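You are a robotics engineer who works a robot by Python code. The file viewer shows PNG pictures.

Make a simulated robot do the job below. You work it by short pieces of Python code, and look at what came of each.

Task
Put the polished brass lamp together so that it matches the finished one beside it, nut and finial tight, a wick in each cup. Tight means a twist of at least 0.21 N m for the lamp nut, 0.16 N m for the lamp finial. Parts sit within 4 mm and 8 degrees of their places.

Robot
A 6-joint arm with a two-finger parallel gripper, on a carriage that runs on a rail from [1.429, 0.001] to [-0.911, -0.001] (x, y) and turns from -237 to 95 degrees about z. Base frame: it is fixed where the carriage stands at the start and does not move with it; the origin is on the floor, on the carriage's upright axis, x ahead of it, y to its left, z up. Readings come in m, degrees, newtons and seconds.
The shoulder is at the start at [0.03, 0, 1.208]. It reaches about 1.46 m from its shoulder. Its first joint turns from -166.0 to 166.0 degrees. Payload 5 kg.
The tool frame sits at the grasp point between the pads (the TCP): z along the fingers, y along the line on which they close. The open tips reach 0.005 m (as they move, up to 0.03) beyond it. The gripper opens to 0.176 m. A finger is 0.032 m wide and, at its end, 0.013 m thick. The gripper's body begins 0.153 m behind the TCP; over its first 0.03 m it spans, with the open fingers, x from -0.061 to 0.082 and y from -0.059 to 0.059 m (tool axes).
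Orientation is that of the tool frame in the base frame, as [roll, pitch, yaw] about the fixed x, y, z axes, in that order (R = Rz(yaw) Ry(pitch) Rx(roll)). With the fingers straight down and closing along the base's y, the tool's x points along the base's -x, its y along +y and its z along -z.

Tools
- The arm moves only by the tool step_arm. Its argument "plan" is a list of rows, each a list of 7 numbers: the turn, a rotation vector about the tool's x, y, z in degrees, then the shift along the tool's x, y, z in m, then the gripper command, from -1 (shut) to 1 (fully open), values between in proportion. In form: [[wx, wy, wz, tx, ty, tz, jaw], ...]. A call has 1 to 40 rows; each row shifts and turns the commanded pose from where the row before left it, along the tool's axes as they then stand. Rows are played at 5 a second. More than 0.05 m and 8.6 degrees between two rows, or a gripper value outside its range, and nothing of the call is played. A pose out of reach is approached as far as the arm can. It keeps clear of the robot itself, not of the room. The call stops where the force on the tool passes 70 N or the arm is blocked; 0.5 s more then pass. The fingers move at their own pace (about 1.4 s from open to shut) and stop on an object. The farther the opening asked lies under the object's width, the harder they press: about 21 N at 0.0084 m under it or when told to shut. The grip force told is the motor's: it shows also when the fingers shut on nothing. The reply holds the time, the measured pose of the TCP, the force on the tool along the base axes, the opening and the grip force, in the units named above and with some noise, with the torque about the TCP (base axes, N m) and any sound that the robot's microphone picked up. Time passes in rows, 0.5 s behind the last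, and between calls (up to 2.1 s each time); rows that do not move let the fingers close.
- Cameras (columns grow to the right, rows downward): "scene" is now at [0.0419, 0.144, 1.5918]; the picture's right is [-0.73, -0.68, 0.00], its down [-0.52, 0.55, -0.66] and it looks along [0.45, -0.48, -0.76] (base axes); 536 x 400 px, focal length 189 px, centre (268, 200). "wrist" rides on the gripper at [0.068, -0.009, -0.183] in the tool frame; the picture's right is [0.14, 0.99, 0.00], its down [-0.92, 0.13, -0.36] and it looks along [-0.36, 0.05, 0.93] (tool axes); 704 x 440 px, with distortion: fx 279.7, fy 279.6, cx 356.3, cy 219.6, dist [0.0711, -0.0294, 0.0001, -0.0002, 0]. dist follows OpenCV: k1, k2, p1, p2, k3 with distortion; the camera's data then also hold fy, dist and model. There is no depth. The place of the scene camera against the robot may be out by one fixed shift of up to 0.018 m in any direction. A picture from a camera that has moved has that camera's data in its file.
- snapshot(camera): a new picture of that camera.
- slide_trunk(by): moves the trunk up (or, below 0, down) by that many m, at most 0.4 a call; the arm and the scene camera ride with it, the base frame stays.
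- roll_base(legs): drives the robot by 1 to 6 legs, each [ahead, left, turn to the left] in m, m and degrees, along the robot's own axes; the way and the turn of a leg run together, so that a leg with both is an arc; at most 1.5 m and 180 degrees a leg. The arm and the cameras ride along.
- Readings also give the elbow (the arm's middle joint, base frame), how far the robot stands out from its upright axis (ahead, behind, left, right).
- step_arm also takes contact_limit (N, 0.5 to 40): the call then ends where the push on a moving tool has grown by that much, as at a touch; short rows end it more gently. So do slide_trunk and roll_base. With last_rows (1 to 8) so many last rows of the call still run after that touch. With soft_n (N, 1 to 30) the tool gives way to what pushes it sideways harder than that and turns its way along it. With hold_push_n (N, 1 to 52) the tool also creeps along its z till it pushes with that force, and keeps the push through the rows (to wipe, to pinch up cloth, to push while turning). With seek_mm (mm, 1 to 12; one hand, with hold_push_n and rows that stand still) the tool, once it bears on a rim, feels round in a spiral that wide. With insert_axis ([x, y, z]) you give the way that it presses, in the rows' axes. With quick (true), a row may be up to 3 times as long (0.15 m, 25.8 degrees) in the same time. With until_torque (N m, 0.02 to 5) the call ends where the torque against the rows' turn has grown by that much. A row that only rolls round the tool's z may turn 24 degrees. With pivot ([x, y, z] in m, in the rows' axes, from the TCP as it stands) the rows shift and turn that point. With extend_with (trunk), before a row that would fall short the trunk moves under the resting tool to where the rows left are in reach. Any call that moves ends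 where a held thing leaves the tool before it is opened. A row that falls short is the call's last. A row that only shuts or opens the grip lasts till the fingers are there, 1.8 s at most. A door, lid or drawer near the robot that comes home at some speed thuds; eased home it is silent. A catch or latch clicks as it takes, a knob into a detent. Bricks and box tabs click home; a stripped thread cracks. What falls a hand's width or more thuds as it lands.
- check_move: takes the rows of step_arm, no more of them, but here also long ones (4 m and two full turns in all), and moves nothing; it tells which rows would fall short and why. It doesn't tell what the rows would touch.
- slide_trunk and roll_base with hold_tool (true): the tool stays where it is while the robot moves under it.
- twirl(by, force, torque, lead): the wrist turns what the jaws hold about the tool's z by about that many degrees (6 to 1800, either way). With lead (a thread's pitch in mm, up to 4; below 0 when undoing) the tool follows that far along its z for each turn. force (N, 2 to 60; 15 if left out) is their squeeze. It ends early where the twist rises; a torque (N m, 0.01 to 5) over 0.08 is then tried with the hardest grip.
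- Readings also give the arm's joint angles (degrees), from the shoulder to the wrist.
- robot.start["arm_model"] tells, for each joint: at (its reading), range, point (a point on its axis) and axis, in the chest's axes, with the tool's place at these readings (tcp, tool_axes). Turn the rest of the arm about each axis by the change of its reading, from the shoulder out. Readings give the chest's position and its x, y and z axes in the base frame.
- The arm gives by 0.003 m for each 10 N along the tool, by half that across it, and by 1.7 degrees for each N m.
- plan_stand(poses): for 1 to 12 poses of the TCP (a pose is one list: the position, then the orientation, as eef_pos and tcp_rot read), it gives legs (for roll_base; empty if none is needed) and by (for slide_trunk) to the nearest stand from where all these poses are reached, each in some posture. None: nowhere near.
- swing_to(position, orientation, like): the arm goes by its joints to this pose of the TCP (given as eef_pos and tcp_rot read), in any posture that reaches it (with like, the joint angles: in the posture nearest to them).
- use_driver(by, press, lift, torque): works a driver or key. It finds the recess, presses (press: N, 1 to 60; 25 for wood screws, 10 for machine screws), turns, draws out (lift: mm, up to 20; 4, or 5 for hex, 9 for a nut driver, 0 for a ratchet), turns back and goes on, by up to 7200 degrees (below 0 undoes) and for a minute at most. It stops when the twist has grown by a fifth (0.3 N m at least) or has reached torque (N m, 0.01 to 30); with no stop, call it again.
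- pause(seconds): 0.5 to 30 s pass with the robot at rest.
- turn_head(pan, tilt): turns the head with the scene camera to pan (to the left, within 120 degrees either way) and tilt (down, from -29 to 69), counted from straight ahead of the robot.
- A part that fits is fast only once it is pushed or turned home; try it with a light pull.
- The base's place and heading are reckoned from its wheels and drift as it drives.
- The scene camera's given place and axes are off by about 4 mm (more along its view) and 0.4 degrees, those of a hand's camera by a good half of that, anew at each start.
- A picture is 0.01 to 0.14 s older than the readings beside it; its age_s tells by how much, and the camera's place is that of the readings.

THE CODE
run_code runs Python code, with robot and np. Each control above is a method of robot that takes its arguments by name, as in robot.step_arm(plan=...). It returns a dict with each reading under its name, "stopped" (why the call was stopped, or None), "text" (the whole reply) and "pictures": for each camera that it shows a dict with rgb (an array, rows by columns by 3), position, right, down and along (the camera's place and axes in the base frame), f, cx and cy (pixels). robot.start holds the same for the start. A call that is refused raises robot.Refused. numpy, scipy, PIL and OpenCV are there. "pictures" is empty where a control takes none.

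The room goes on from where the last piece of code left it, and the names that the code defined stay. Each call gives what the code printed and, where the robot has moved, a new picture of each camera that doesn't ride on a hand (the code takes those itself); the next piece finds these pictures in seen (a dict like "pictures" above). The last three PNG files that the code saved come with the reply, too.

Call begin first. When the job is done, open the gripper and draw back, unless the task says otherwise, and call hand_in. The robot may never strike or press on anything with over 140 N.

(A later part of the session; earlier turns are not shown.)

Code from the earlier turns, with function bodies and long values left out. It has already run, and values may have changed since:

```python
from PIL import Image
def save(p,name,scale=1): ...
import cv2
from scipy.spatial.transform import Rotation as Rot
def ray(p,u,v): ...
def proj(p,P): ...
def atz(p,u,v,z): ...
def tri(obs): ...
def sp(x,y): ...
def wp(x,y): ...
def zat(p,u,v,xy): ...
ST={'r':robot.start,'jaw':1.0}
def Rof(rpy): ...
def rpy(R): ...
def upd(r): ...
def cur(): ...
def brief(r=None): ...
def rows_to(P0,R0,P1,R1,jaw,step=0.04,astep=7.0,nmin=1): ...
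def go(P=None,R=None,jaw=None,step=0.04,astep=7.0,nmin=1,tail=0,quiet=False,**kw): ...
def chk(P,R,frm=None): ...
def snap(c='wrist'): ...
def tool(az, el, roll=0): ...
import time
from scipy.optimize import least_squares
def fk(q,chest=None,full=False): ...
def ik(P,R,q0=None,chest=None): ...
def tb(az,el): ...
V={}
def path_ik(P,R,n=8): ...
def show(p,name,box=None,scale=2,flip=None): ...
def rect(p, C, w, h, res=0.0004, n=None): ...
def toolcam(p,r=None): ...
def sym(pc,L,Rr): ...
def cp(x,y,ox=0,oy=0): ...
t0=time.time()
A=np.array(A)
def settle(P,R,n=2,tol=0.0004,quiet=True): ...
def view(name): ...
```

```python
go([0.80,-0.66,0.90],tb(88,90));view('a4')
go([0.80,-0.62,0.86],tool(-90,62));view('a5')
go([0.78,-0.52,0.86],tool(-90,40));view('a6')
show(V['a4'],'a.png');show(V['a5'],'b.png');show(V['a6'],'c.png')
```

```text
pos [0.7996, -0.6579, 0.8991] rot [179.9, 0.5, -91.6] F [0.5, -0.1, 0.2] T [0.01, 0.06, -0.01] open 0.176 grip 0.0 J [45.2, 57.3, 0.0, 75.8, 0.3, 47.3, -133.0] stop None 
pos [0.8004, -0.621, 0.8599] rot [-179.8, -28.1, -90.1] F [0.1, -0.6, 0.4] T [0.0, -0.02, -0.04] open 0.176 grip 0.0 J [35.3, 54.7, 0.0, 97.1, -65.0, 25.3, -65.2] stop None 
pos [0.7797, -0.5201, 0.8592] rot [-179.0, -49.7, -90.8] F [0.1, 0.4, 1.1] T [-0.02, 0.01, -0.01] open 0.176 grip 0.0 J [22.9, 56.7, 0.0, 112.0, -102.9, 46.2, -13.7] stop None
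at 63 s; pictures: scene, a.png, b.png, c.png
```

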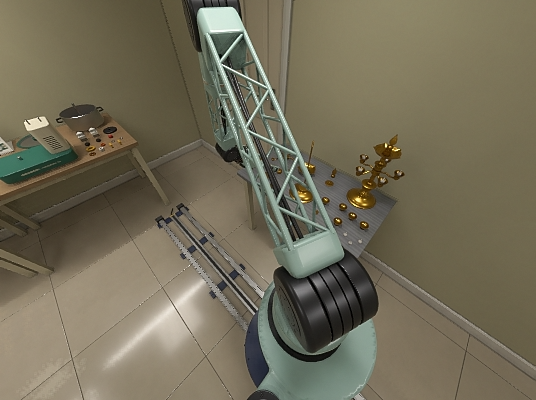

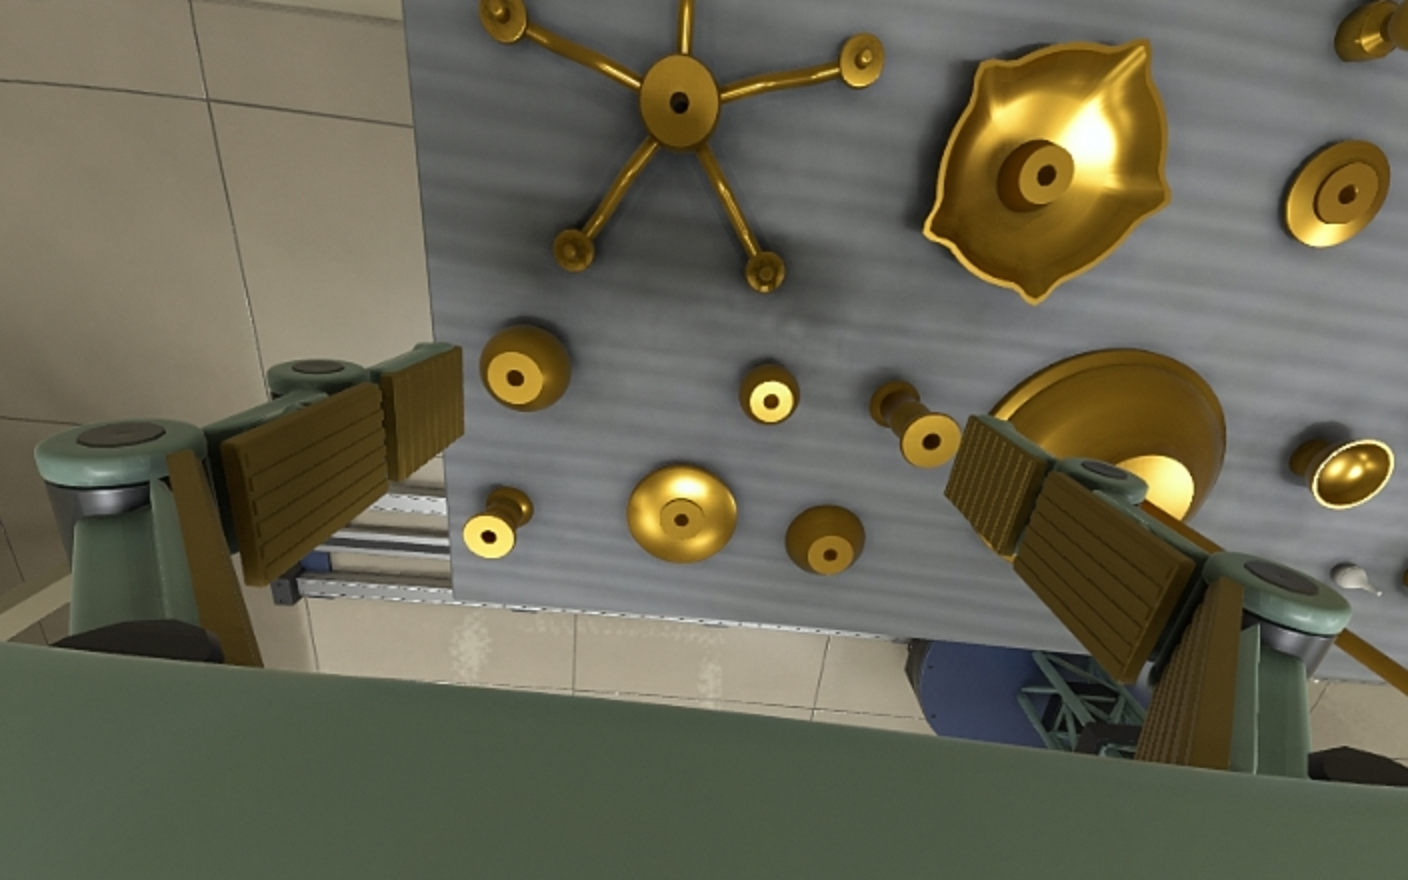

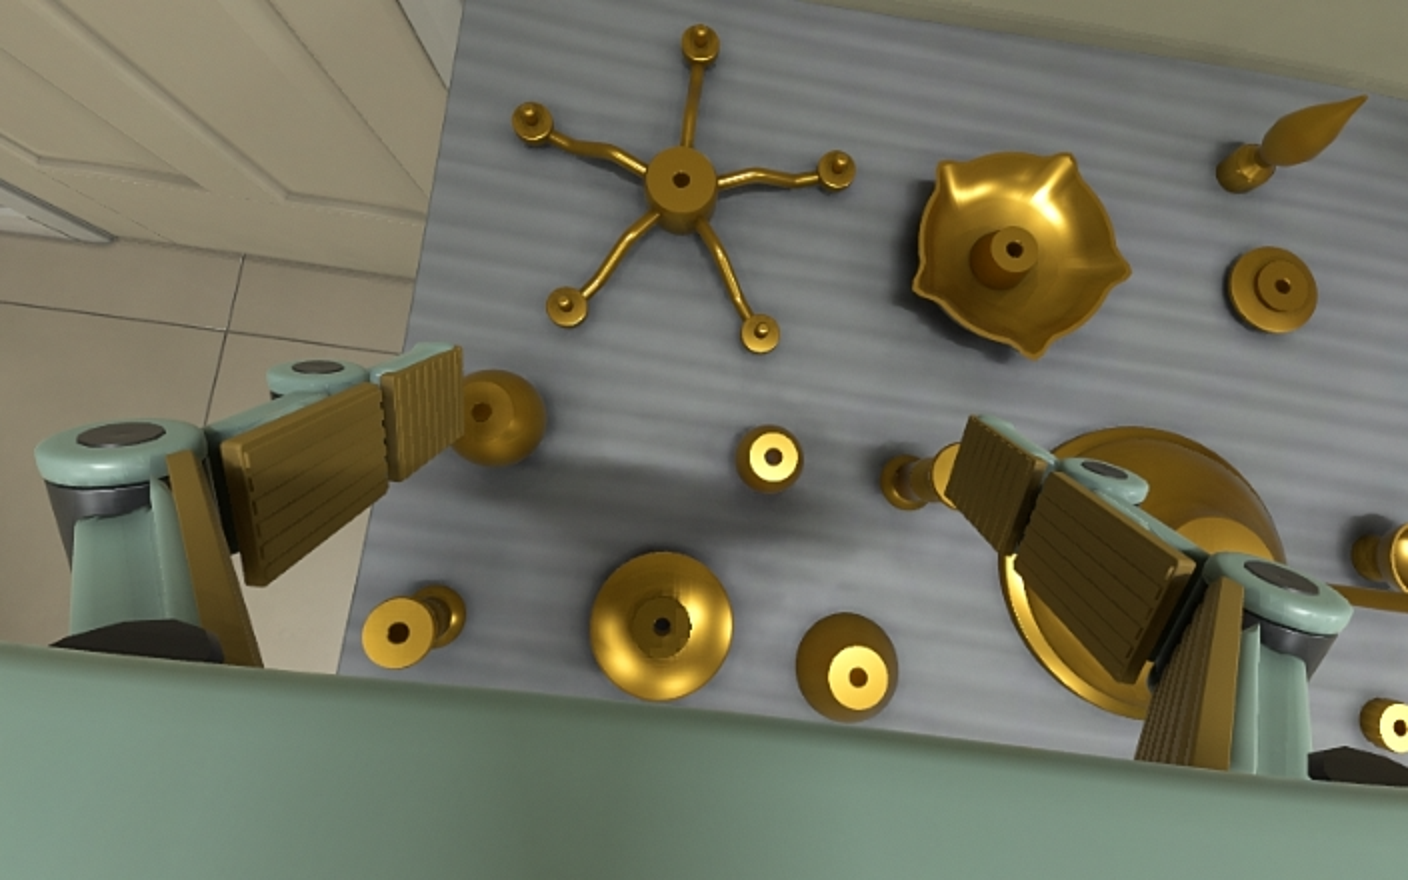

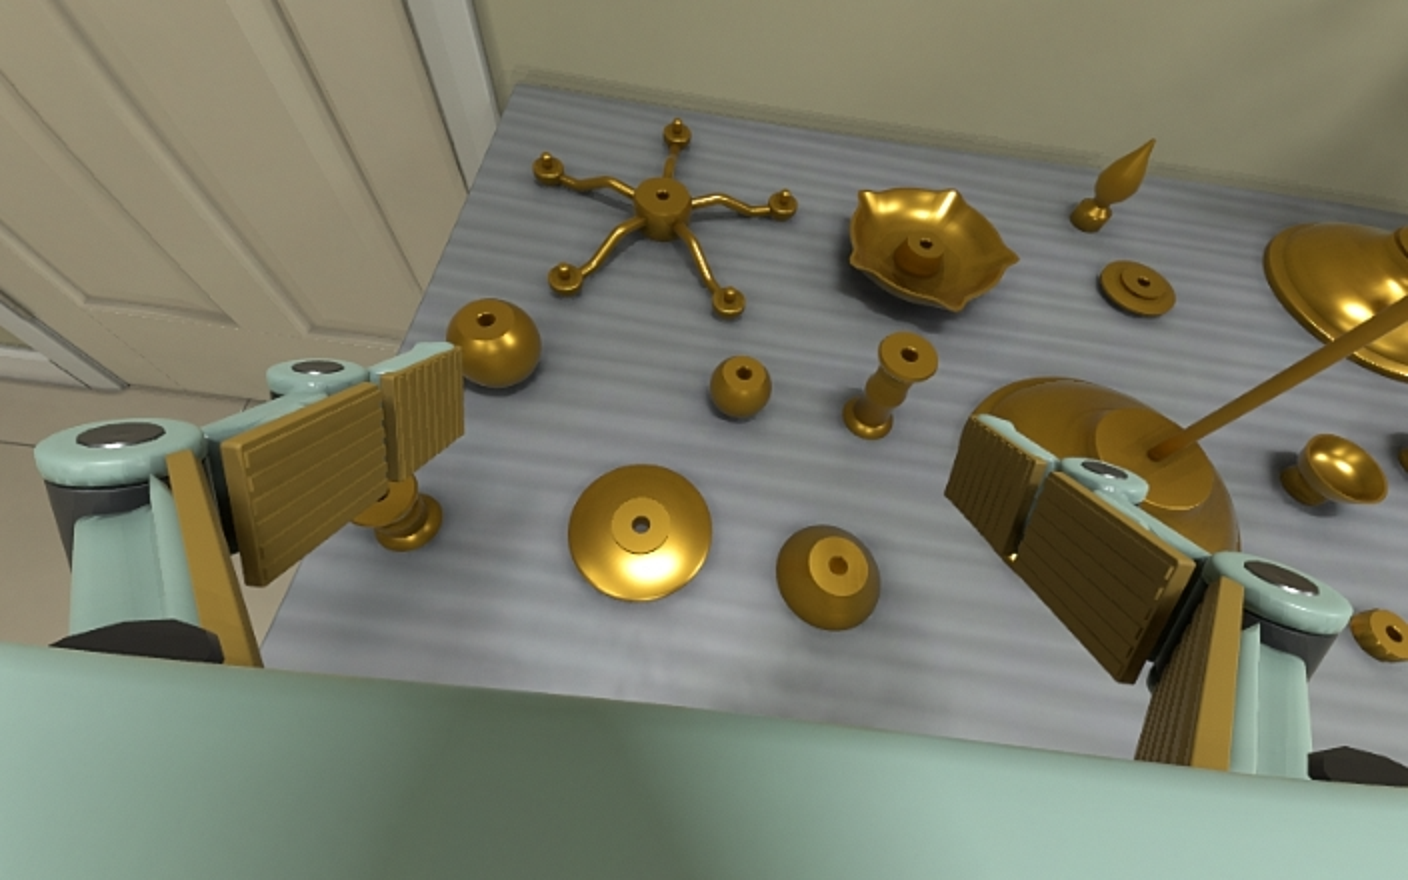

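```python
OBS={
'a1':dict(bell=(560,197),saucer=(736,247),spoolS=(953,263),spoolT=(483,391),ballS=(641,394),ballL=(872,436),spider=(714,596),dish=(448,551)),
'a2':dict(bell=(573,16),saucer=(763,82),spoolS=(1004,76),spoolT=(479,205),ballS=(658,248),ballL=(922,287),spider=(738,509)),
'a3':dict(bell=(931,149),saucer=(861,333),spoolS=(841,521),spoolT=(755,33),ballS=(722,233),ballL=(686,476),spider=(462,315)),
'a4':dict(bell=(830,554),saucer=(681,520),spoolS=(488,537),spoolT=(931,441),ballS=(771,401),ballL=(516,378),spider=(679,102),dish=(1046,175),disc=(1348,194)),
'a5':dict(bell=(858,677),saucer=(662,626),spoolS=(398,632),ballS=(773,457),ballL=(481,411),spider=(681,179),dish=(1014,248),disc=(1283,286),nut=(1400,727)),
'a6':dict(bell=(838,566),saucer=(640,524),spoolT=(909,355),ballS=(744,373),ballL=(486,319),spider=(662,195),dish=(926,243),disc=(1143,282),nut=(1394,634))}
def corr(p,c):
    q=dict(p);R=p['R'];dR=R@Rot.from_rotvec(c[3:6]).as_matrix()@R.T
    q['position']=np.array(p['position'])+R@c[:3]
    for k in('right','down','along'): q[k]=dR@np.array(p[k])
    return q
def bundle(OBS,free=True):
    names=sorted({n for o in OBS.values() for n in o})
    X0=[tri([(V[v],o[n][0]/2-.25,o[n][1]/2-.25) for v,o in OBS.items() if n in o])[0] for n in names]
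    def f(x):
        c=x[:6] if free else np.zeros(6);res=[]
        for v,o in OBS.items():
            q=corr(V[v],c)
            for n,uv in o.items():
                i=names.index(n);res+=list(proj(q,x[6+3*i:9+3*i])-(np.array(uv)/2-.25))
        return np.r_[res,x[:3]/0.003*0.4,x[3:6]/0.005*0.4]
    s=least_squares(f,np.r_[np.zeros(6),np.ravel(X0)],x_scale=0.001)
    print('rms',np.sqrt(np.mean(s.fun[:-6]**2)),'max',abs(s.fun).max(),'c',s.x[:3],np.degrees(s.x[3:6]))
    return s.x[:6],{n:s.x[6+3*i:9+3*i] for i,n in enumerate(names)},s
c0,X,s=bundle(OBS,False)
CAL,X,s=bundle(OBS)
for n in X: print(n,X[n])
print(np.round(s.fun[:-6].reshape(-1,2),1).T)
```

```text
rms 0.8508926087338206 max 2.1583858129581586 c [0. 0. 0.] [0. 0. 0.]
rms 0.33821973394662064 max 0.7899541796658696 c [-0.0007 -0.0007 -0.0057] [ 0.009   0.1376 -0.0081]
ballL [ 0.913  -0.6279  0.7659]
ballS [ 0.7591 -0.6251  0.751 ]
bell [ 0.6998 -0.5129  0.7429]
disc [ 0.4514 -0.7736  0.733 ]
dish [ 0.6308 -0.7652  0.7499]
nut [ 0.3812 -0.5168  0.7343]
saucer [ 0.8082 -0.5256  0.7356]
spider [ 0.8299 -0.78    0.7476]
spoolS [ 0.9331 -0.5169  0.7644]
spoolT [ 0.6717 -0.6232  0.7911]
[[ 0.3  0.5  0.5  0.5  0.4  0.5  0.2  0.4 -0.2  0.1 -0.2  0.  -0.2 -0.4  0.1 -0.1 -0.3  0.1 -0.2  0.2  0.1  0.2 -0.3 -0.1 -0.2 -0.3 -0.2 -0.7 -0.2
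   0.5  0.3 -0.3 -0.   0.1 -0.1  0.3 -0.4 -0.2 -0.6 -0.1 -0.1  0.3 -0.1 -0.2 -0.2  0.1 -0.   0.3  0.1]
 [-0.2  0.   0.2 -0.2  0.4  0.4  0.2  0.3  0.   0.1  0.2  0.2 -0.   0.1  0.3 -0.6 -0.5 -0.6 -0.6 -0.6 -0.8 -0.8  0.7  0.4  0.4  0.4  0.5  0.4  0.2
   0.3  0.6 -0.6  0.   0.1 -0.5  0.1 -0.1 -0.2 -0.8 -0.   0.1  0.1 -0.1  0.3  0.  -0.   0.4  0.4 -0.1]]
at 63 s; pictures: none, as the robot has not moved
```

```python
go([0.84,-0.595,0.86],tool(-90,90),jaw=-0.7)
settle(np.array([0.84,-0.595,0.775]),tool(-90,90),3);brief()
r=go([0.84,-0.595,0.738],step=0.001,contact_limit=2.0);print(r['text'])
r=upd(robot.pause(seconds=0.6));brief();print(r['mean force'])
view('touch');show(V['touch'],'a.png',box=(250,120,470,320),scale=5)
go([0.84,-0.595,0.80])
```

```text
pos [0.8411, -0.5948, 0.8593] rot [179.1, 0.1, -90.4] F [-0.1, 1.3, 0.3] T [-0.18, 0.13, 0.01] open 0.0259 grip 0.0 J [40.4, 59.0, 0.0, 77.6, -0.6, 44.1, -128.8] stop None 
pos [0.8414, -0.5953, 0.7767] rot [180.0, -0.1, -90.0] F [0.0, 0.0, -0.1] T [0.0, 0.01, 0.04] open 0.0259 grip 0.2 J [40.5, 64.2, 0.0, 77.5, -0.3, 38.3, -129.5] stop None 
pos [0.8389, -0.5948, 0.7486] rot [179.9, -0.1, -90.0] F [0.2, 0.2, -0.3] T [0.03, -0.04, -0.01] open 0.0259 grip 0.1 J [40.5, 66.0, 0.0, 77.1, -0.4, 36.9, -129.5] stop stopped in row 29: the force on the tool changed by as much as was asked; the commanded pose now lies on the row's line, as far along as the tool got 
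time_s: 73.4
eef_pos: [0.8389, -0.5948, 0.7486]
tcp_rot: [179.9, -0.1, -90.0]
contact_force: [0.2, 0.2, -0.3]
wrist_torque: [0.03, -0.04, -0.01]
opening: 0.0259
grip_force: 0.1
joint angles: [40.5, 66.0, 0.0, 77.1, -0.4, 36.9, -129.5]
elbow: [0.5934, -0.3908, 1.4314]
joints allow a turn about the tool's z of: [300.0, -40.0]
trunk travel left (down, up): [-0.175, 0.175]
robot x, y, heading: [0.0945, -0.0018, 0.7]
stands out: [1.566, 1.237, 0.336, 0.694]
chest position: [0.0949, -0.0008, 1.2081]
chest axes: [[0.9999, 0.0135, 0.0], [-0.0135, 0.9999, 0.0], [0.0, 0.0, 1.0]]
head pan, tilt: [-46.8, 49.1]
stopped in row 29: the force on the tool changed by as much as was asked; the commanded pose now lies on the row's line, as far along as the tool got
pos [0.8403, -0.5961, 0.7498] rot [179.9, -0.1, -90.0] F [-0.2, -0.7, 0.2] T [-0.02, -0.02, -0.02] open 0.0259 grip 0.0 J [40.5, 66.1, 0.0, 76.9, -0.4, 37.1, -129.5] stop None 
[0.25, 0.05, 0.8]
pos [0.8385, -0.5959, 0.7994] rot [-179.9, -0.2, -90.0] F [-0.1, 0.7, -0.6] T [0.07, 0.04, -0.01] open 0.0259 grip 0.0 J [40.6, 62.4, 0.0, 78.4, -0.4, 39.0, -129.6] stop None
at 75 s; pictures: scene, a.png
```

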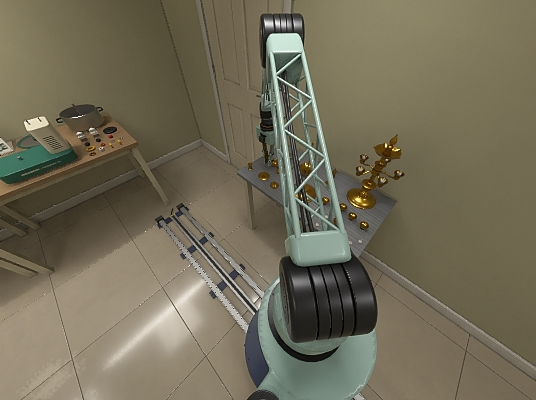

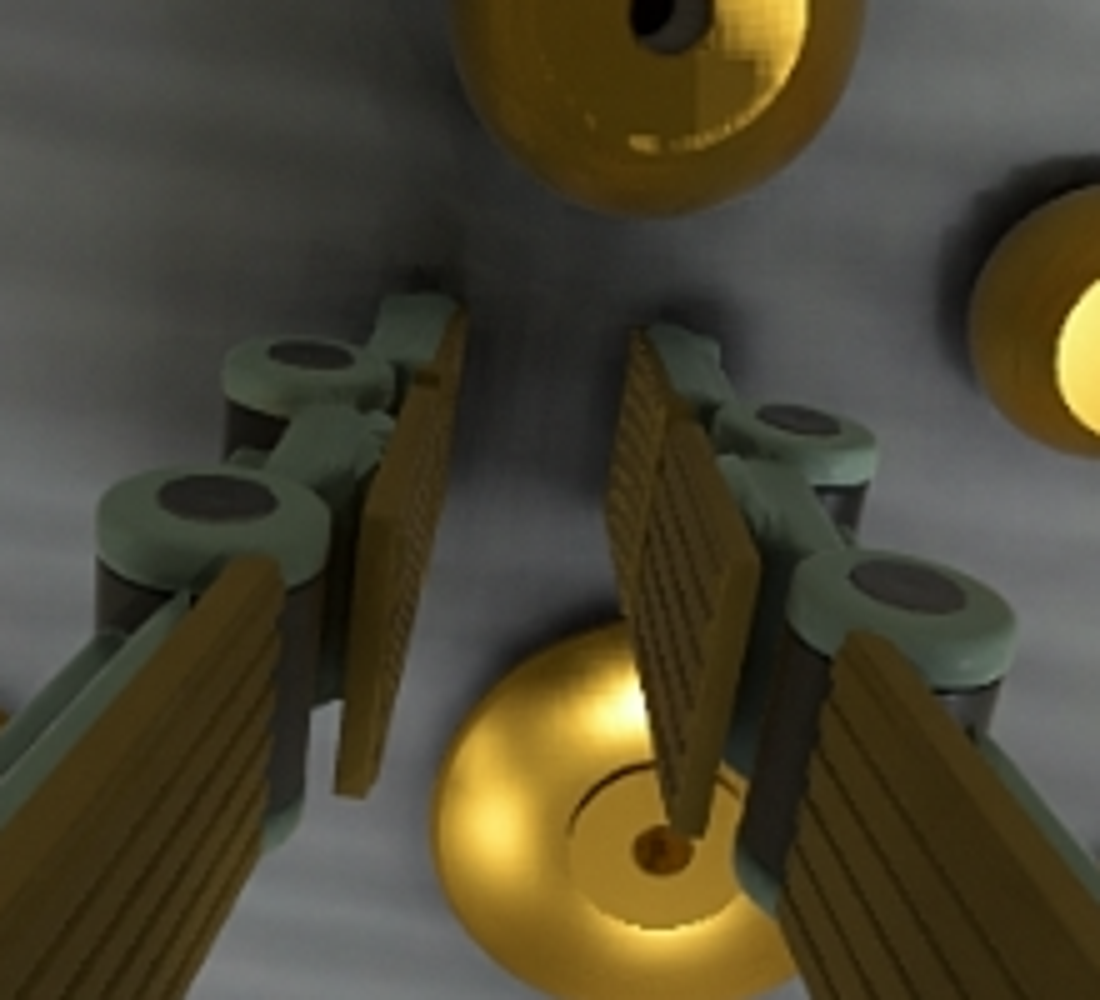

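```python
go([0.82,-0.62,0.86],jaw=1)
def gray(p): return cv2.cvtColor(p['rgb'],cv2.COLOR_RGB2GRAY).astype(np.float32)
def track(p0,p1,pts,win=21):
    a=cv2.cvtColor(p0['rgb'],cv2.COLOR_RGB2GRAY);b=cv2.cvtColor(p1['rgb'],cv2.COLOR_RGB2GRAY)
    q,st,er=cv2.calcOpticalFlowPyrLK(a,b,np.float32(pts).reshape(-1,1,2),None,winSize=(win,win),maxLevel=2)
    return q.reshape(-1,2)
p0=view('tmp');P0,R0=cur()
Xs=np.array([X['ballS'],X['bell'],X['saucer']]);u0=proj(corr(p0,CAL),Xs)
cmd=np.zeros(3)
for d in [(0,0,0),(.001,0,0),(.001,0,0),(.001,0,0),(-.001,0,0),(-.001,0,0),(-.001,0,0),(0,.003,0),(0,-.003,0),(0,0,-.01),(0,0,.01),(.02,0,0),(-.02,0,0),(0,0,0)]:
    r=upd(robot.step_arm(plan=[[0,0,0,*d,1]]));e1=np.array(r['eef_pos']);cmd+=R0@np.array(d)
    p=view('tmp');u=track(p0,p,u0)
    vis=np.mean([Xs[i]-atz(corr(p,CAL),*u[i],Xs[i][2]) for i in range(3)],0)
    print('cmd',np.round(cmd*1e3,1),'read0',np.round((e1-P0)*1e3,1),'read',np.round((p['P']-P0)*1e3,1),'rot',np.round(np.degrees(Rot.from_matrix(p['R']@R0.T).as_rotvec()),1),'true-read',np.round(vis[:2]*1e3,2),'px',np.round((u-u0).mean(0),2))
```

```text
pos [0.8207, -0.6207, 0.86] rot [-180.0, 0.1, -90.0] F [0.5, -0.3, 0.6] T [0.03, -0.01, -0.01] open 0.1634 grip 0.0 J [42.5, 58.7, 0.0, 78.3, 0.1, 43.1, -131.8] stop None 
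cmd [0. 0. 0.] read0 [0. 0. 0.] read [0. 0. 0.] rot [0. 0. 0.] true-read [-0.02 -0.02] px [ 0. -0.]
cmd [ 0. -1. -0.] read0 [ 0.9  0.3 -0.3] read [ 0.8  0.3 -0.4] rot [0. 0. 0.] true-read [-2.35  1.46] px [0.46 0.61]
cmd [ 0. -2. -0.] read0 [ 1.3 -1.  -1.8] read [ 1.2 -0.9 -1.4] rot [0. 0. 0.] true-read [-3.13  1.2 ] px [1.11 1.57]
cmd [ 0. -3. -0.] read0 [ 0.4 -3.3 -0.7] read [ 0.5 -3.2 -0.7] rot [0. 0. 0.] true-read [-0.72  0.44] px [0.9  2.65]
cmd [ 0. -2. -0.] read0 [ 1.4 -1.5 -0.5] read [ 1.4 -1.5 -0.6] rot [0. 0. 0.] true-read [-1.31 -0.43] px [1.58 2.19]
cmd [ 0. -1. -0.] read0 [ 1.  -0.8 -0.3] read [ 1.  -0.9 -0.2] rot [0. 0. 0.] true-read [-0.92  0.37] px [1.56 0.83]
cmd [0. 0. 0.] read0 [ 1.2  1.7 -1. ] read [ 1.3  1.6 -1. ] rot [0. 0. 0.] true-read [-0.46  0.2 ] px [ 2.08 -0.4 ]
cmd [-3. -0.  0.] read0 [-1.2  1.6 -1.2] read [-1.   1.6 -1.3] rot [0. 0. 0.] true-read [-0.8  -0.59] px [-0.19 -0.71]
cmd [0. 0. 0.] read0 [ 0.6  1.6 -0.4] read [ 1.9  1.5 -0.1] rot [0. 0. 0.] true-read [-1.02 -0.45] px [1.79 0.04]
cmd [ 0. -0. 10.] read0 [0.2 2.5 9.5] read [0.1 2.6 9.8] rot [-0.   0.1  0. ] true-read [-0.36 -0.13] px [ 0.49 -3.39]
cmd [0. 0. 0.] read0 [0.4 1.8 0.1] read [0.3 1.9 0. ] rot [0. 0. 0.] true-read [-2.52  0.32] px [ 1.53 -0.51]
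cmd [  0.1 -20.   -0. ] read0 [  0.9 -18.7  -0.6] read [  0.9 -18.5  -0.4] rot [0. 0. 0.] true-read [-0.41  0.56] px [-1.16 14.53]
cmd [0. 0. 0.] read0 [3.3 1.1 0.8] read [3.4 1.3 0.8] rot [0. 0. 0.] true-read [-1.1  -0.27] px [ 2.6  -0.48]
cmd [0. 0. 0.] read0 [3.3 1.3 0.8] read [3.3 1.3 0.8] rot [0. 0. 0.] true-read [-1.06 -0.24] px [ 2.58 -0.5 ]
at 92 s; pictures: scene
```

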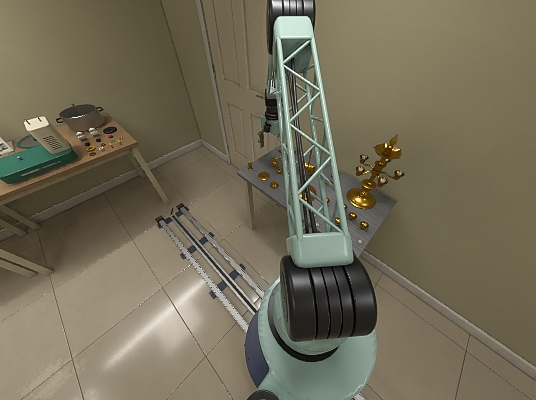

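```python
TC=[]
for k,p in V.items():
    if 'P' in p:
        R=p['R'];Rc=np.stack([p['right'],p['down'],p['along']],1)
        TC.append((R.T@(p['position']-p['P']),R.T@Rc))
Rm=Rot.from_matrix([t[1] for t in TC]).mean()
for (t,Rc),k in zip(TC,[k for k in V if 'P' in V[k]]): print(k,t,np.degrees((Rot.from_matrix(Rc)*Rm.inv()).as_rotvec()))
go([0.78,-0.52,1.0],tool(-90,55))
go([0.66,-0.50,1.16],tool(-90,45))
go([0.531,-0.53,1.14],tool(-90,45));view('rod1')
show(V['rod1'],'a.png')
```

```text
a1 [ 0.0668 -0.0102 -0.1836] [ 0.0544 -0.0522  0.1019]
a2 [ 0.0678 -0.01   -0.1848] [-0.0472 -0.0711 -0.0173]
a3 [ 0.0678 -0.0094 -0.1843] [-0.0369 -0.0111 -0.0132]
a4 [ 0.0685 -0.0089 -0.1831] [ 0.0475  0.0608 -0.026 ]
a5 [ 0.0673 -0.0081 -0.1832] [-0.0351  0.0622  0.1417]
a6 [ 0.0683 -0.0091 -0.1831] [-0.0556  0.0506  0.075 ]
touch [ 0.068  -0.0083 -0.1816] [ 0.0181  0.0057 -0.2412]
tmp [ 0.0672 -0.0085 -0.1838] [ 0.0548 -0.045  -0.0209]
pos [0.7776, -0.5207, 0.9973] rot [-179.7, -35.1, -90.7] F [-0.3, -0.6, -1.1] T [0.02, -0.05, 0.05] open 0.1755 grip 0.0 J [27.5, 41.8, 0.0, 109.6, -72.2, 32.7, -51.9] stop None 
pos [0.6665, -0.4993, 1.1631] rot [179.9, -44.8, -89.5] F [0.1, -0.7, 0.3] T [0.03, 0.06, -0.05] open 0.1755 grip 0.1 J [26.9, 25.1, 0.0, 123.5, -80.9, 39.7, -46.9] stop None 
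pos [0.527, -0.5293, 1.1395] rot [180.0, -44.9, -89.6] F [-0.5, 0.4, -0.5] T [-0.04, 0.02, 0.01] open 0.1755 grip 0.0 J [37.0, 21.7, 0.0, 136.7, -103.0, 35.5, -30.6] stop None
at 97 s; pictures: scene, a.png
```

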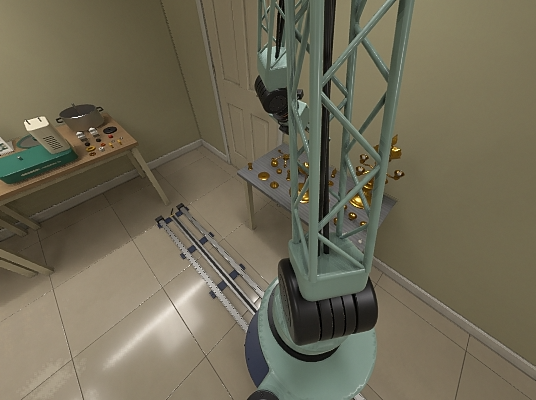

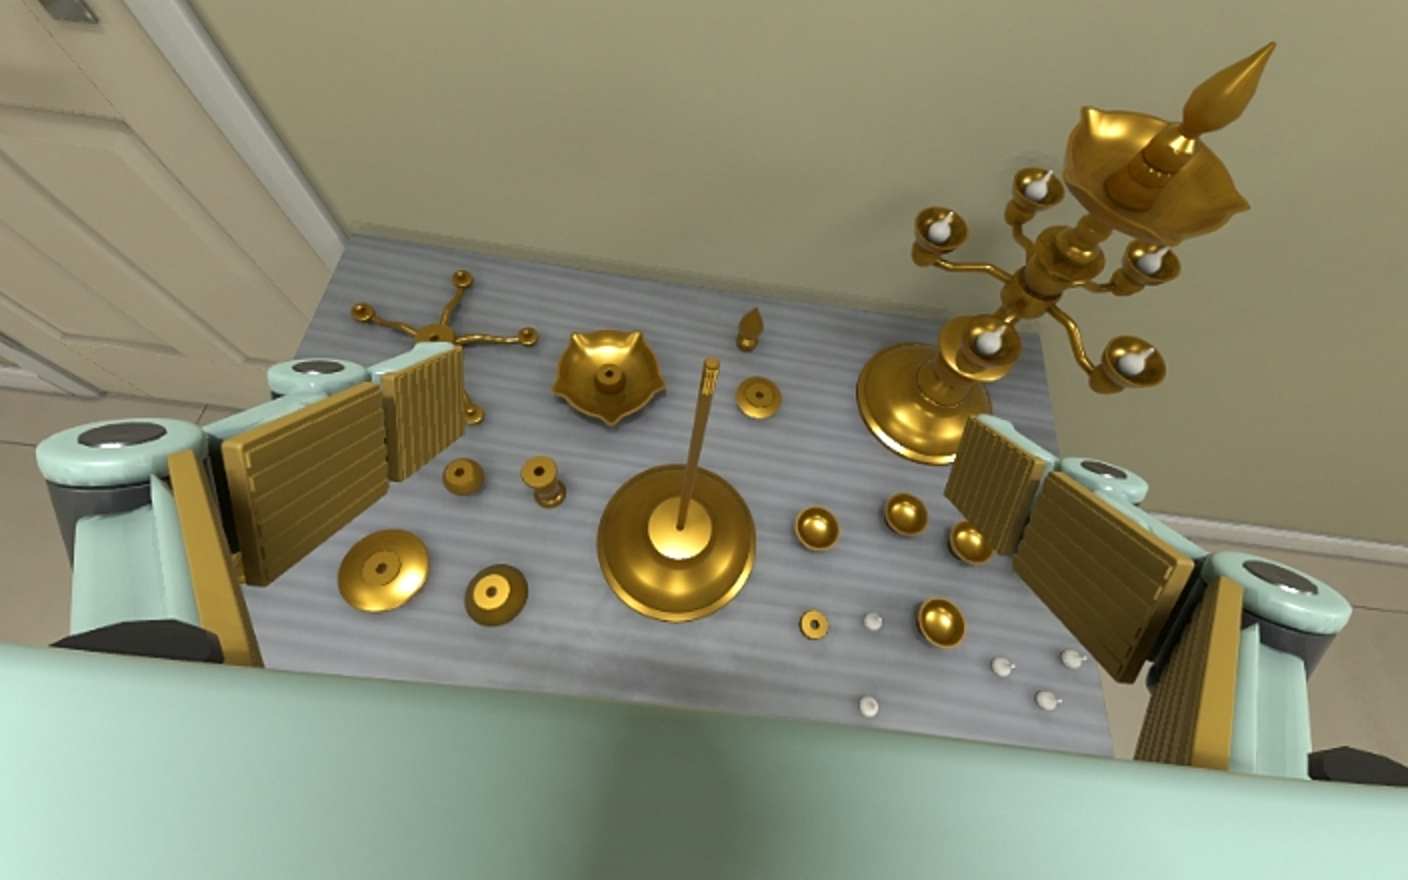

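```python
go([0.531,-0.585,1.135],tool(-90,45));view('rod2')
go([0.59,-0.60,1.12],tool(-105,50));view('rod3')
go([0.48,-0.60,1.12],tool(-75,50));view('rod4')
go([0.531,-0.63,1.05],tool(-95,10));view('rod5')
ims=[]
for k in ('rod1','rod2','rod3','rod4','rod5'):
    u=proj(corr(V[k],CAL),[0.531,-0.585,1.08]);x,y=int(u[0]),int(u[1]);print(k,x-25,y-25)
    ims.append(cv2.resize(V[k]['rgb'][y-25:y+45,x-25:x+25],None,fx=6,fy=6,interpolation=cv2.INTER_CUBIC))
Image.fromarray(np.hstack(ims)).save('a.png');show(V['rod5'],'b.png');show(V['rod2'],'c.png')
```

```text
pos [0.5324, -0.5835, 1.1342] rot [179.6, -44.9, -90.0] F [0.2, 0.6, 0.3] T [-0.02, -0.02, 0.04] open 0.1755 grip 0.1 J [41.3, 24.2, 0.0, 132.2, -103.8, 33.8, -33.8] stop None 
pos [0.5882, -0.6011, 1.1213] rot [179.9, -40.0, -105.4] F [-0.9, -0.8, 0.9] T [-0.06, -0.03, 0.03] open 0.1755 grip 0.1 J [37.9, 30.0, 0.0, 117.4, -70.3, 39.4, -52.3] stop None 
pos [0.4795, -0.6005, 1.12] rot [-180.0, -39.9, -75.0] F [-0.2, 0.0, 0.2] T [0.01, 0.07, -0.02] open 0.1755 grip 0.1 J [53.7, 21.4, 0.0, 137.0, -138.8, 21.3, -22.0] stop None 
pos [0.5306, -0.6277, 1.0502] rot [-179.8, -79.9, -95.2] F [-0.8, -0.7, 0.3] T [0.02, -0.01, 0.01] open 0.1755 grip 0.1 J [35.5, 51.2, 0.0, 135.0, -120.4, 83.1, 5.4] stop None 
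rod1 327 161
rod2 326 212
rod3 395 214
rod4 264 198
rod5 344 180
at 105 s; pictures: scene, a.png, b.png, c.png
```

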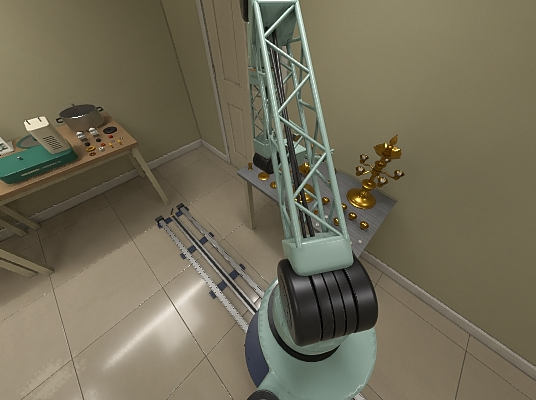

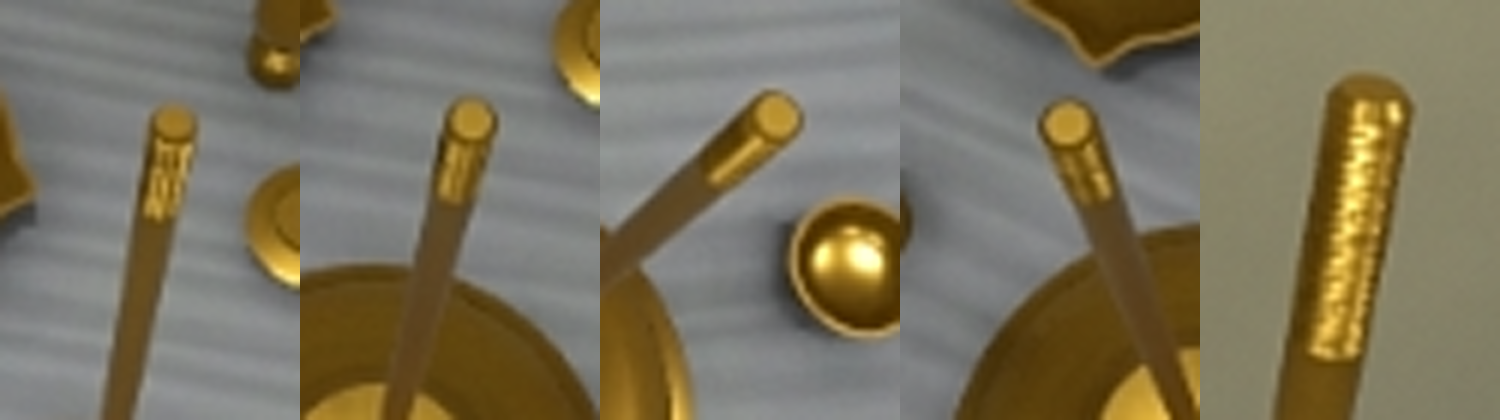

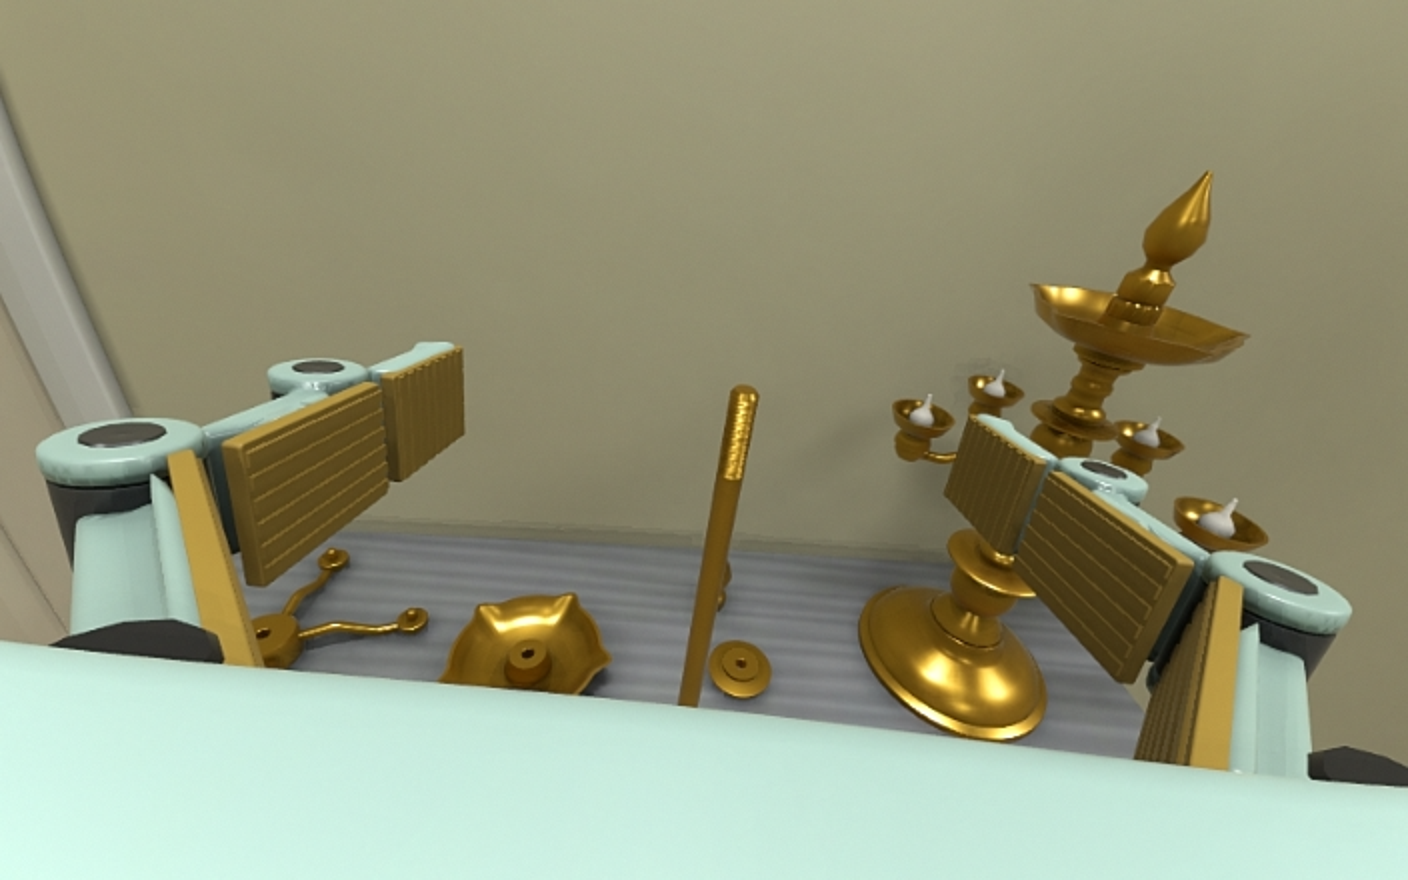

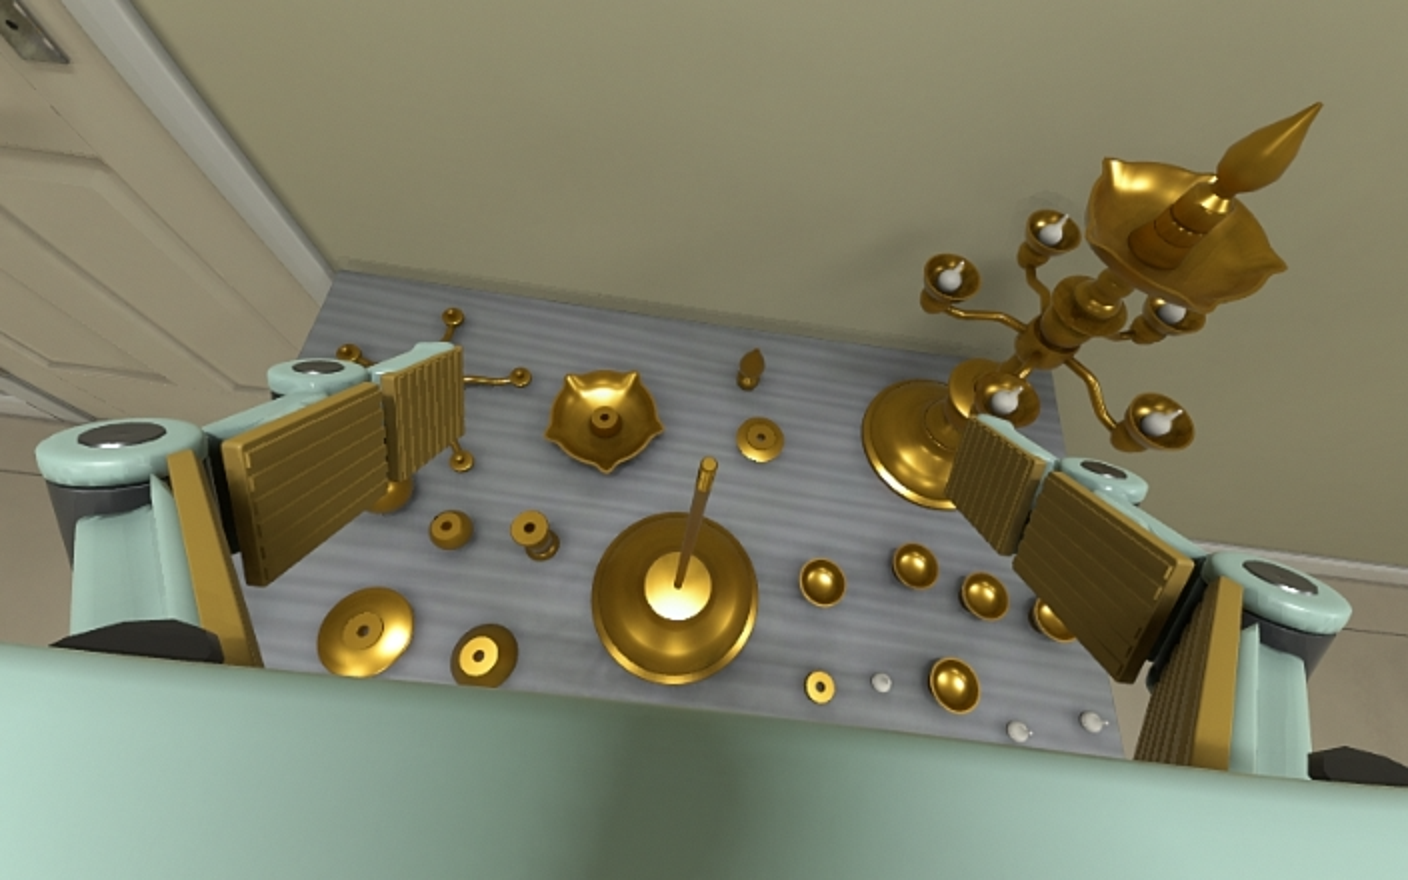

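```python
TC=[(p['R'].T@(p['position']-p['P']),p['R'].T@np.stack([p['right'],p['down'],p['along']],1)) for p in V.values() if 'P' in p]
T0=np.mean([t[0] for t in TC],0);RM=Rot.from_matrix([t[1] for t in TC]).mean().as_matrix();print(T0)
def toolpose(p):
    Rc=np.stack([p['right'],p['down'],p['along']],1);R2=Rot.from_matrix(Rc@RM.T)
    R=Rot.from_matrix([p['R'],R2.as_matrix()]).mean().as_matrix()
    return (p['P']+p['position']-R@T0)/2,R
def camof(P,R,p,c=None):
    c=CAL if c is None else c
    q={k:p[k] for k in('rgb','f','fy','cx','cy','dist')}
    Rc=R@Rot.from_rotvec(c[3:6]).as_matrix()@RM
    q.update(position=P+R@(T0+c[:3]),right=Rc[:,0],down=Rc[:,1],along=Rc[:,2],P=P,R=R);return q
def cam(p): return camof(*toolpose(p),p)
def z6(k,x,y,i):
    o={'rod1':(327,161),'rod2':(326,212),'rod3':(395,214),'rod4':(264,198),'rod5':(344,180)}[k]
    return ((o[0]+(x-300*i+.5)/6-.5+.25)*2,(o[1]+(y+.5)/6-.5+.25)*2)
OBS['rod1']=dict(bell=(491,592),saucer=(381,568),spoolT=(539,471),ballS=(461,472),dish=(609,373),disc=(759,395),nut=(815,625),rod=z6('rod1',174,121,0),reftip=(1274,43),foot=(681,526))
OBS['rod2']=dict(bell=(478,656),saucer=(363,631),spoolT=(529,527),ballS=(447,526),dish=(604,417),disc=(761,437),nut=(820,687),rod=z6('rod2',472,119,1),reftip=(1320,104),foot=(679,584))
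OBS['rod3']=dict(rod=z6('rod3',776,116,2))
OBS['rod4']=dict(rod=z6('rod4',1066,123,3))
OBS['rod5']=dict(rod=z6('rod5',1371,86,4),dish=(528,653),disc=(741,663),spider=(263,633),reftip=(1210,171))
def bundle2(OBS,c0=None):
    names=sorted({n for o in OBS.values() for n in o});vs=list(OBS);TP={v:toolpose(V[v]) for v in vs}
    X0=[tri([(cam(V[v]),o[n][0]/2-.25,o[n][1]/2-.25) for v,o in OBS.items() if n in o])[0] for n in names]
    nn=6+3*len(names)
    def f(x):
        res=[]
        for j,(v,o) in enumerate(OBS.items()):
            d=x[nn+6*j:nn+6*j+6];P,R=TP[v]
            q=camof(P+d[:3],Rot.from_rotvec(d[3:]).as_matrix()@R,V[v],x[:6])
            ii=[names.index(n) for n in o]
            res+=list(np.ravel(proj(q,x[6:nn].reshape(-1,3)[ii])-(np.array(list(o.values()))/2-.25)))
        d=x[nn:].reshape(-1,6)
        return np.r_[np.array(res)/0.25,np.ravel(d[:,:3]/0.0004),np.ravel(d[:,3:]/0.0008),x[:3]/[0.002,0.002,0.004],x[3:6]/0.004]
    s=least_squares(f,np.r_[CAL,np.ravel(X0),np.zeros(6*len(vs))],x_scale=0.001)
    m=2*sum(len(o) for o in OBS.values())
    cov=np.linalg.inv(s.jac.T@s.jac);sd=np.sqrt(np.diag(cov))
    print('rms px',np.sqrt(np.mean(s.fun[:m]**2))*.25,'c',s.x[:3],np.degrees(s.x[3:6]),'sd',sd[:3],np.degrees(sd[3:6]))
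    print(np.round(s.x[nn:].reshape(-1,6)*1e3,1))
    for i,n in enumerate(names): print(n,s.x[6+3*i:9+3*i],sd[6+3*i:9+3*i])
    return s.x[:6],{n:s.x[6+3*i:9+3*i] for i,n in enumerate(names)}
CAL,X=bundle2(OBS)
```

```text
[ 0.0677 -0.0092 -0.1834]
rms px 0.1550302607074206 c [-0.0012 -0.0003 -0.0045] [0.0309 0.158  0.1073] sd [0.0004 0.0003 0.0005] [0.0471 0.0524 0.0538]
[[ 0.2 -0.3  0.2 -0.3 -0.3 -0.3]
 [-0.  -0.1  0.3  0.   0.   0.1]
 [-0.5  0.2 -0.3  0.3  0.3  0.2]
 [ 0.2 -0.1  0.1  0.1 -0.3 -0.5]
 [-0.2  0.2 -0.5  0.1 -0.1  0.4]
 [ 0.1  0.3 -0.   0.1  0.3 -0.7]
 [ 0.7  0.2 -0.3  0.4 -0.6  1.2]
 [-0.5 -0.1  0.2 -0.4  0.5 -0.2]
 [ 0.3 -0.2 -0.  -0.  -0.1  0. ]
 [ 0.   0.1 -0.   0.  -0.   0. ]
 [-0.2 -0.1  0.2 -0.4 -0.2 -0.2]]
ballL [ 0.9131 -0.6278  0.7651] [0.0003 0.0003 0.0007]
ballS [ 0.7593 -0.625   0.7499] [0.0002 0.0002 0.0006]
bell [ 0.7005 -0.5128  0.7424] [0.0003 0.0003 0.0006]
disc [ 0.4536 -0.772   0.733 ] [0.0005 0.0005 0.0007]
dish [ 0.6317 -0.7641  0.7494] [0.0003 0.0004 0.0006]
foot [ 0.5286 -0.5893  0.7753] [0.0005 0.0017 0.0074]
nut [ 0.3807 -0.5168  0.7316] [0.0006 0.0005 0.0007]
reftip [ 0.2457 -0.7996  1.1464] [0.0011 0.0011 0.0007]
rod [ 0.5292 -0.589   1.0852] [0.0003 0.0004 0.0005]
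saucer [ 0.8086 -0.5255  0.7347] [0.0003 0.0003 0.0007]
spider [ 0.8299 -0.7793  0.7472] [0.0003 0.0004 0.0007]
spoolS [ 0.9335 -0.517   0.7633] [0.0004 0.0004 0.0009]
spoolT [ 0.6723 -0.6227  0.7905] [0.0002 0.0003 0.0006]
at 105 s; pictures: none, as the robot has not moved
```

```python
def cam_nop(p):
    Rc=np.stack([p['right'],p['down'],p['along']],1);R=Rot.from_matrix(Rc@RM.T).as_matrix()
    return camof(p['position']-R@T0,R,p)
for k in('r0','r1','r2','r3'): V[k+'c']=cam_nop(V[k])
print(tri([(V['r0c'],(1408-753)/2-.25,(880-394)/2-.25),(V['r1c'],520-775/4-.5,340-221/4-.5)]))
REF=np.array([0.2457,-0.7996])
Image.fromarray(np.hstack([rect(V['r3c'],[*REF,0.84],0.1,0.18,0.00016),rect(V['r2c'],[*REF,0.99],0.1,0.18,0.00016)])).save('a.png')
def top(p,C,w,res=0.0003,h=None):
    h=h or w;C=np.array(C,float);us=np.arange(-w/2,w/2,res);vs=np.arange(h/2,-h/2,-res)
    U,W=np.meshgrid(us,vs);P=C+np.stack([U.ravel(),W.ravel(),0*U.ravel()],1)
    m=proj(p,P).reshape(len(vs),len(us),2).astype(np.float32)
    im=cv2.remap(p['rgb'],m[...,0],m[...,1],cv2.INTER_CUBIC)
    cx,cy=int(round(w/2/res)),int(round(h/2/res))
    cv2.drawMarker(im,(cx,cy),(255,0,0),cv2.MARKER_CROSS,14,1)
    return im
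Image.fromarray(np.hstack([top(cam(V['rod2']),[*REF,0.967],0.28,0.0004),top(cam(V['rod2']),[*REF,1.064],0.28,0.0004)])).save('b.png')
```

```text
(array([ 0.2468, -0.8033,  1.1473]), [array([-0.3, -0. ]), array([ 0.4, -0. ])])
at 105 s; pictures: a.png, b.png
```

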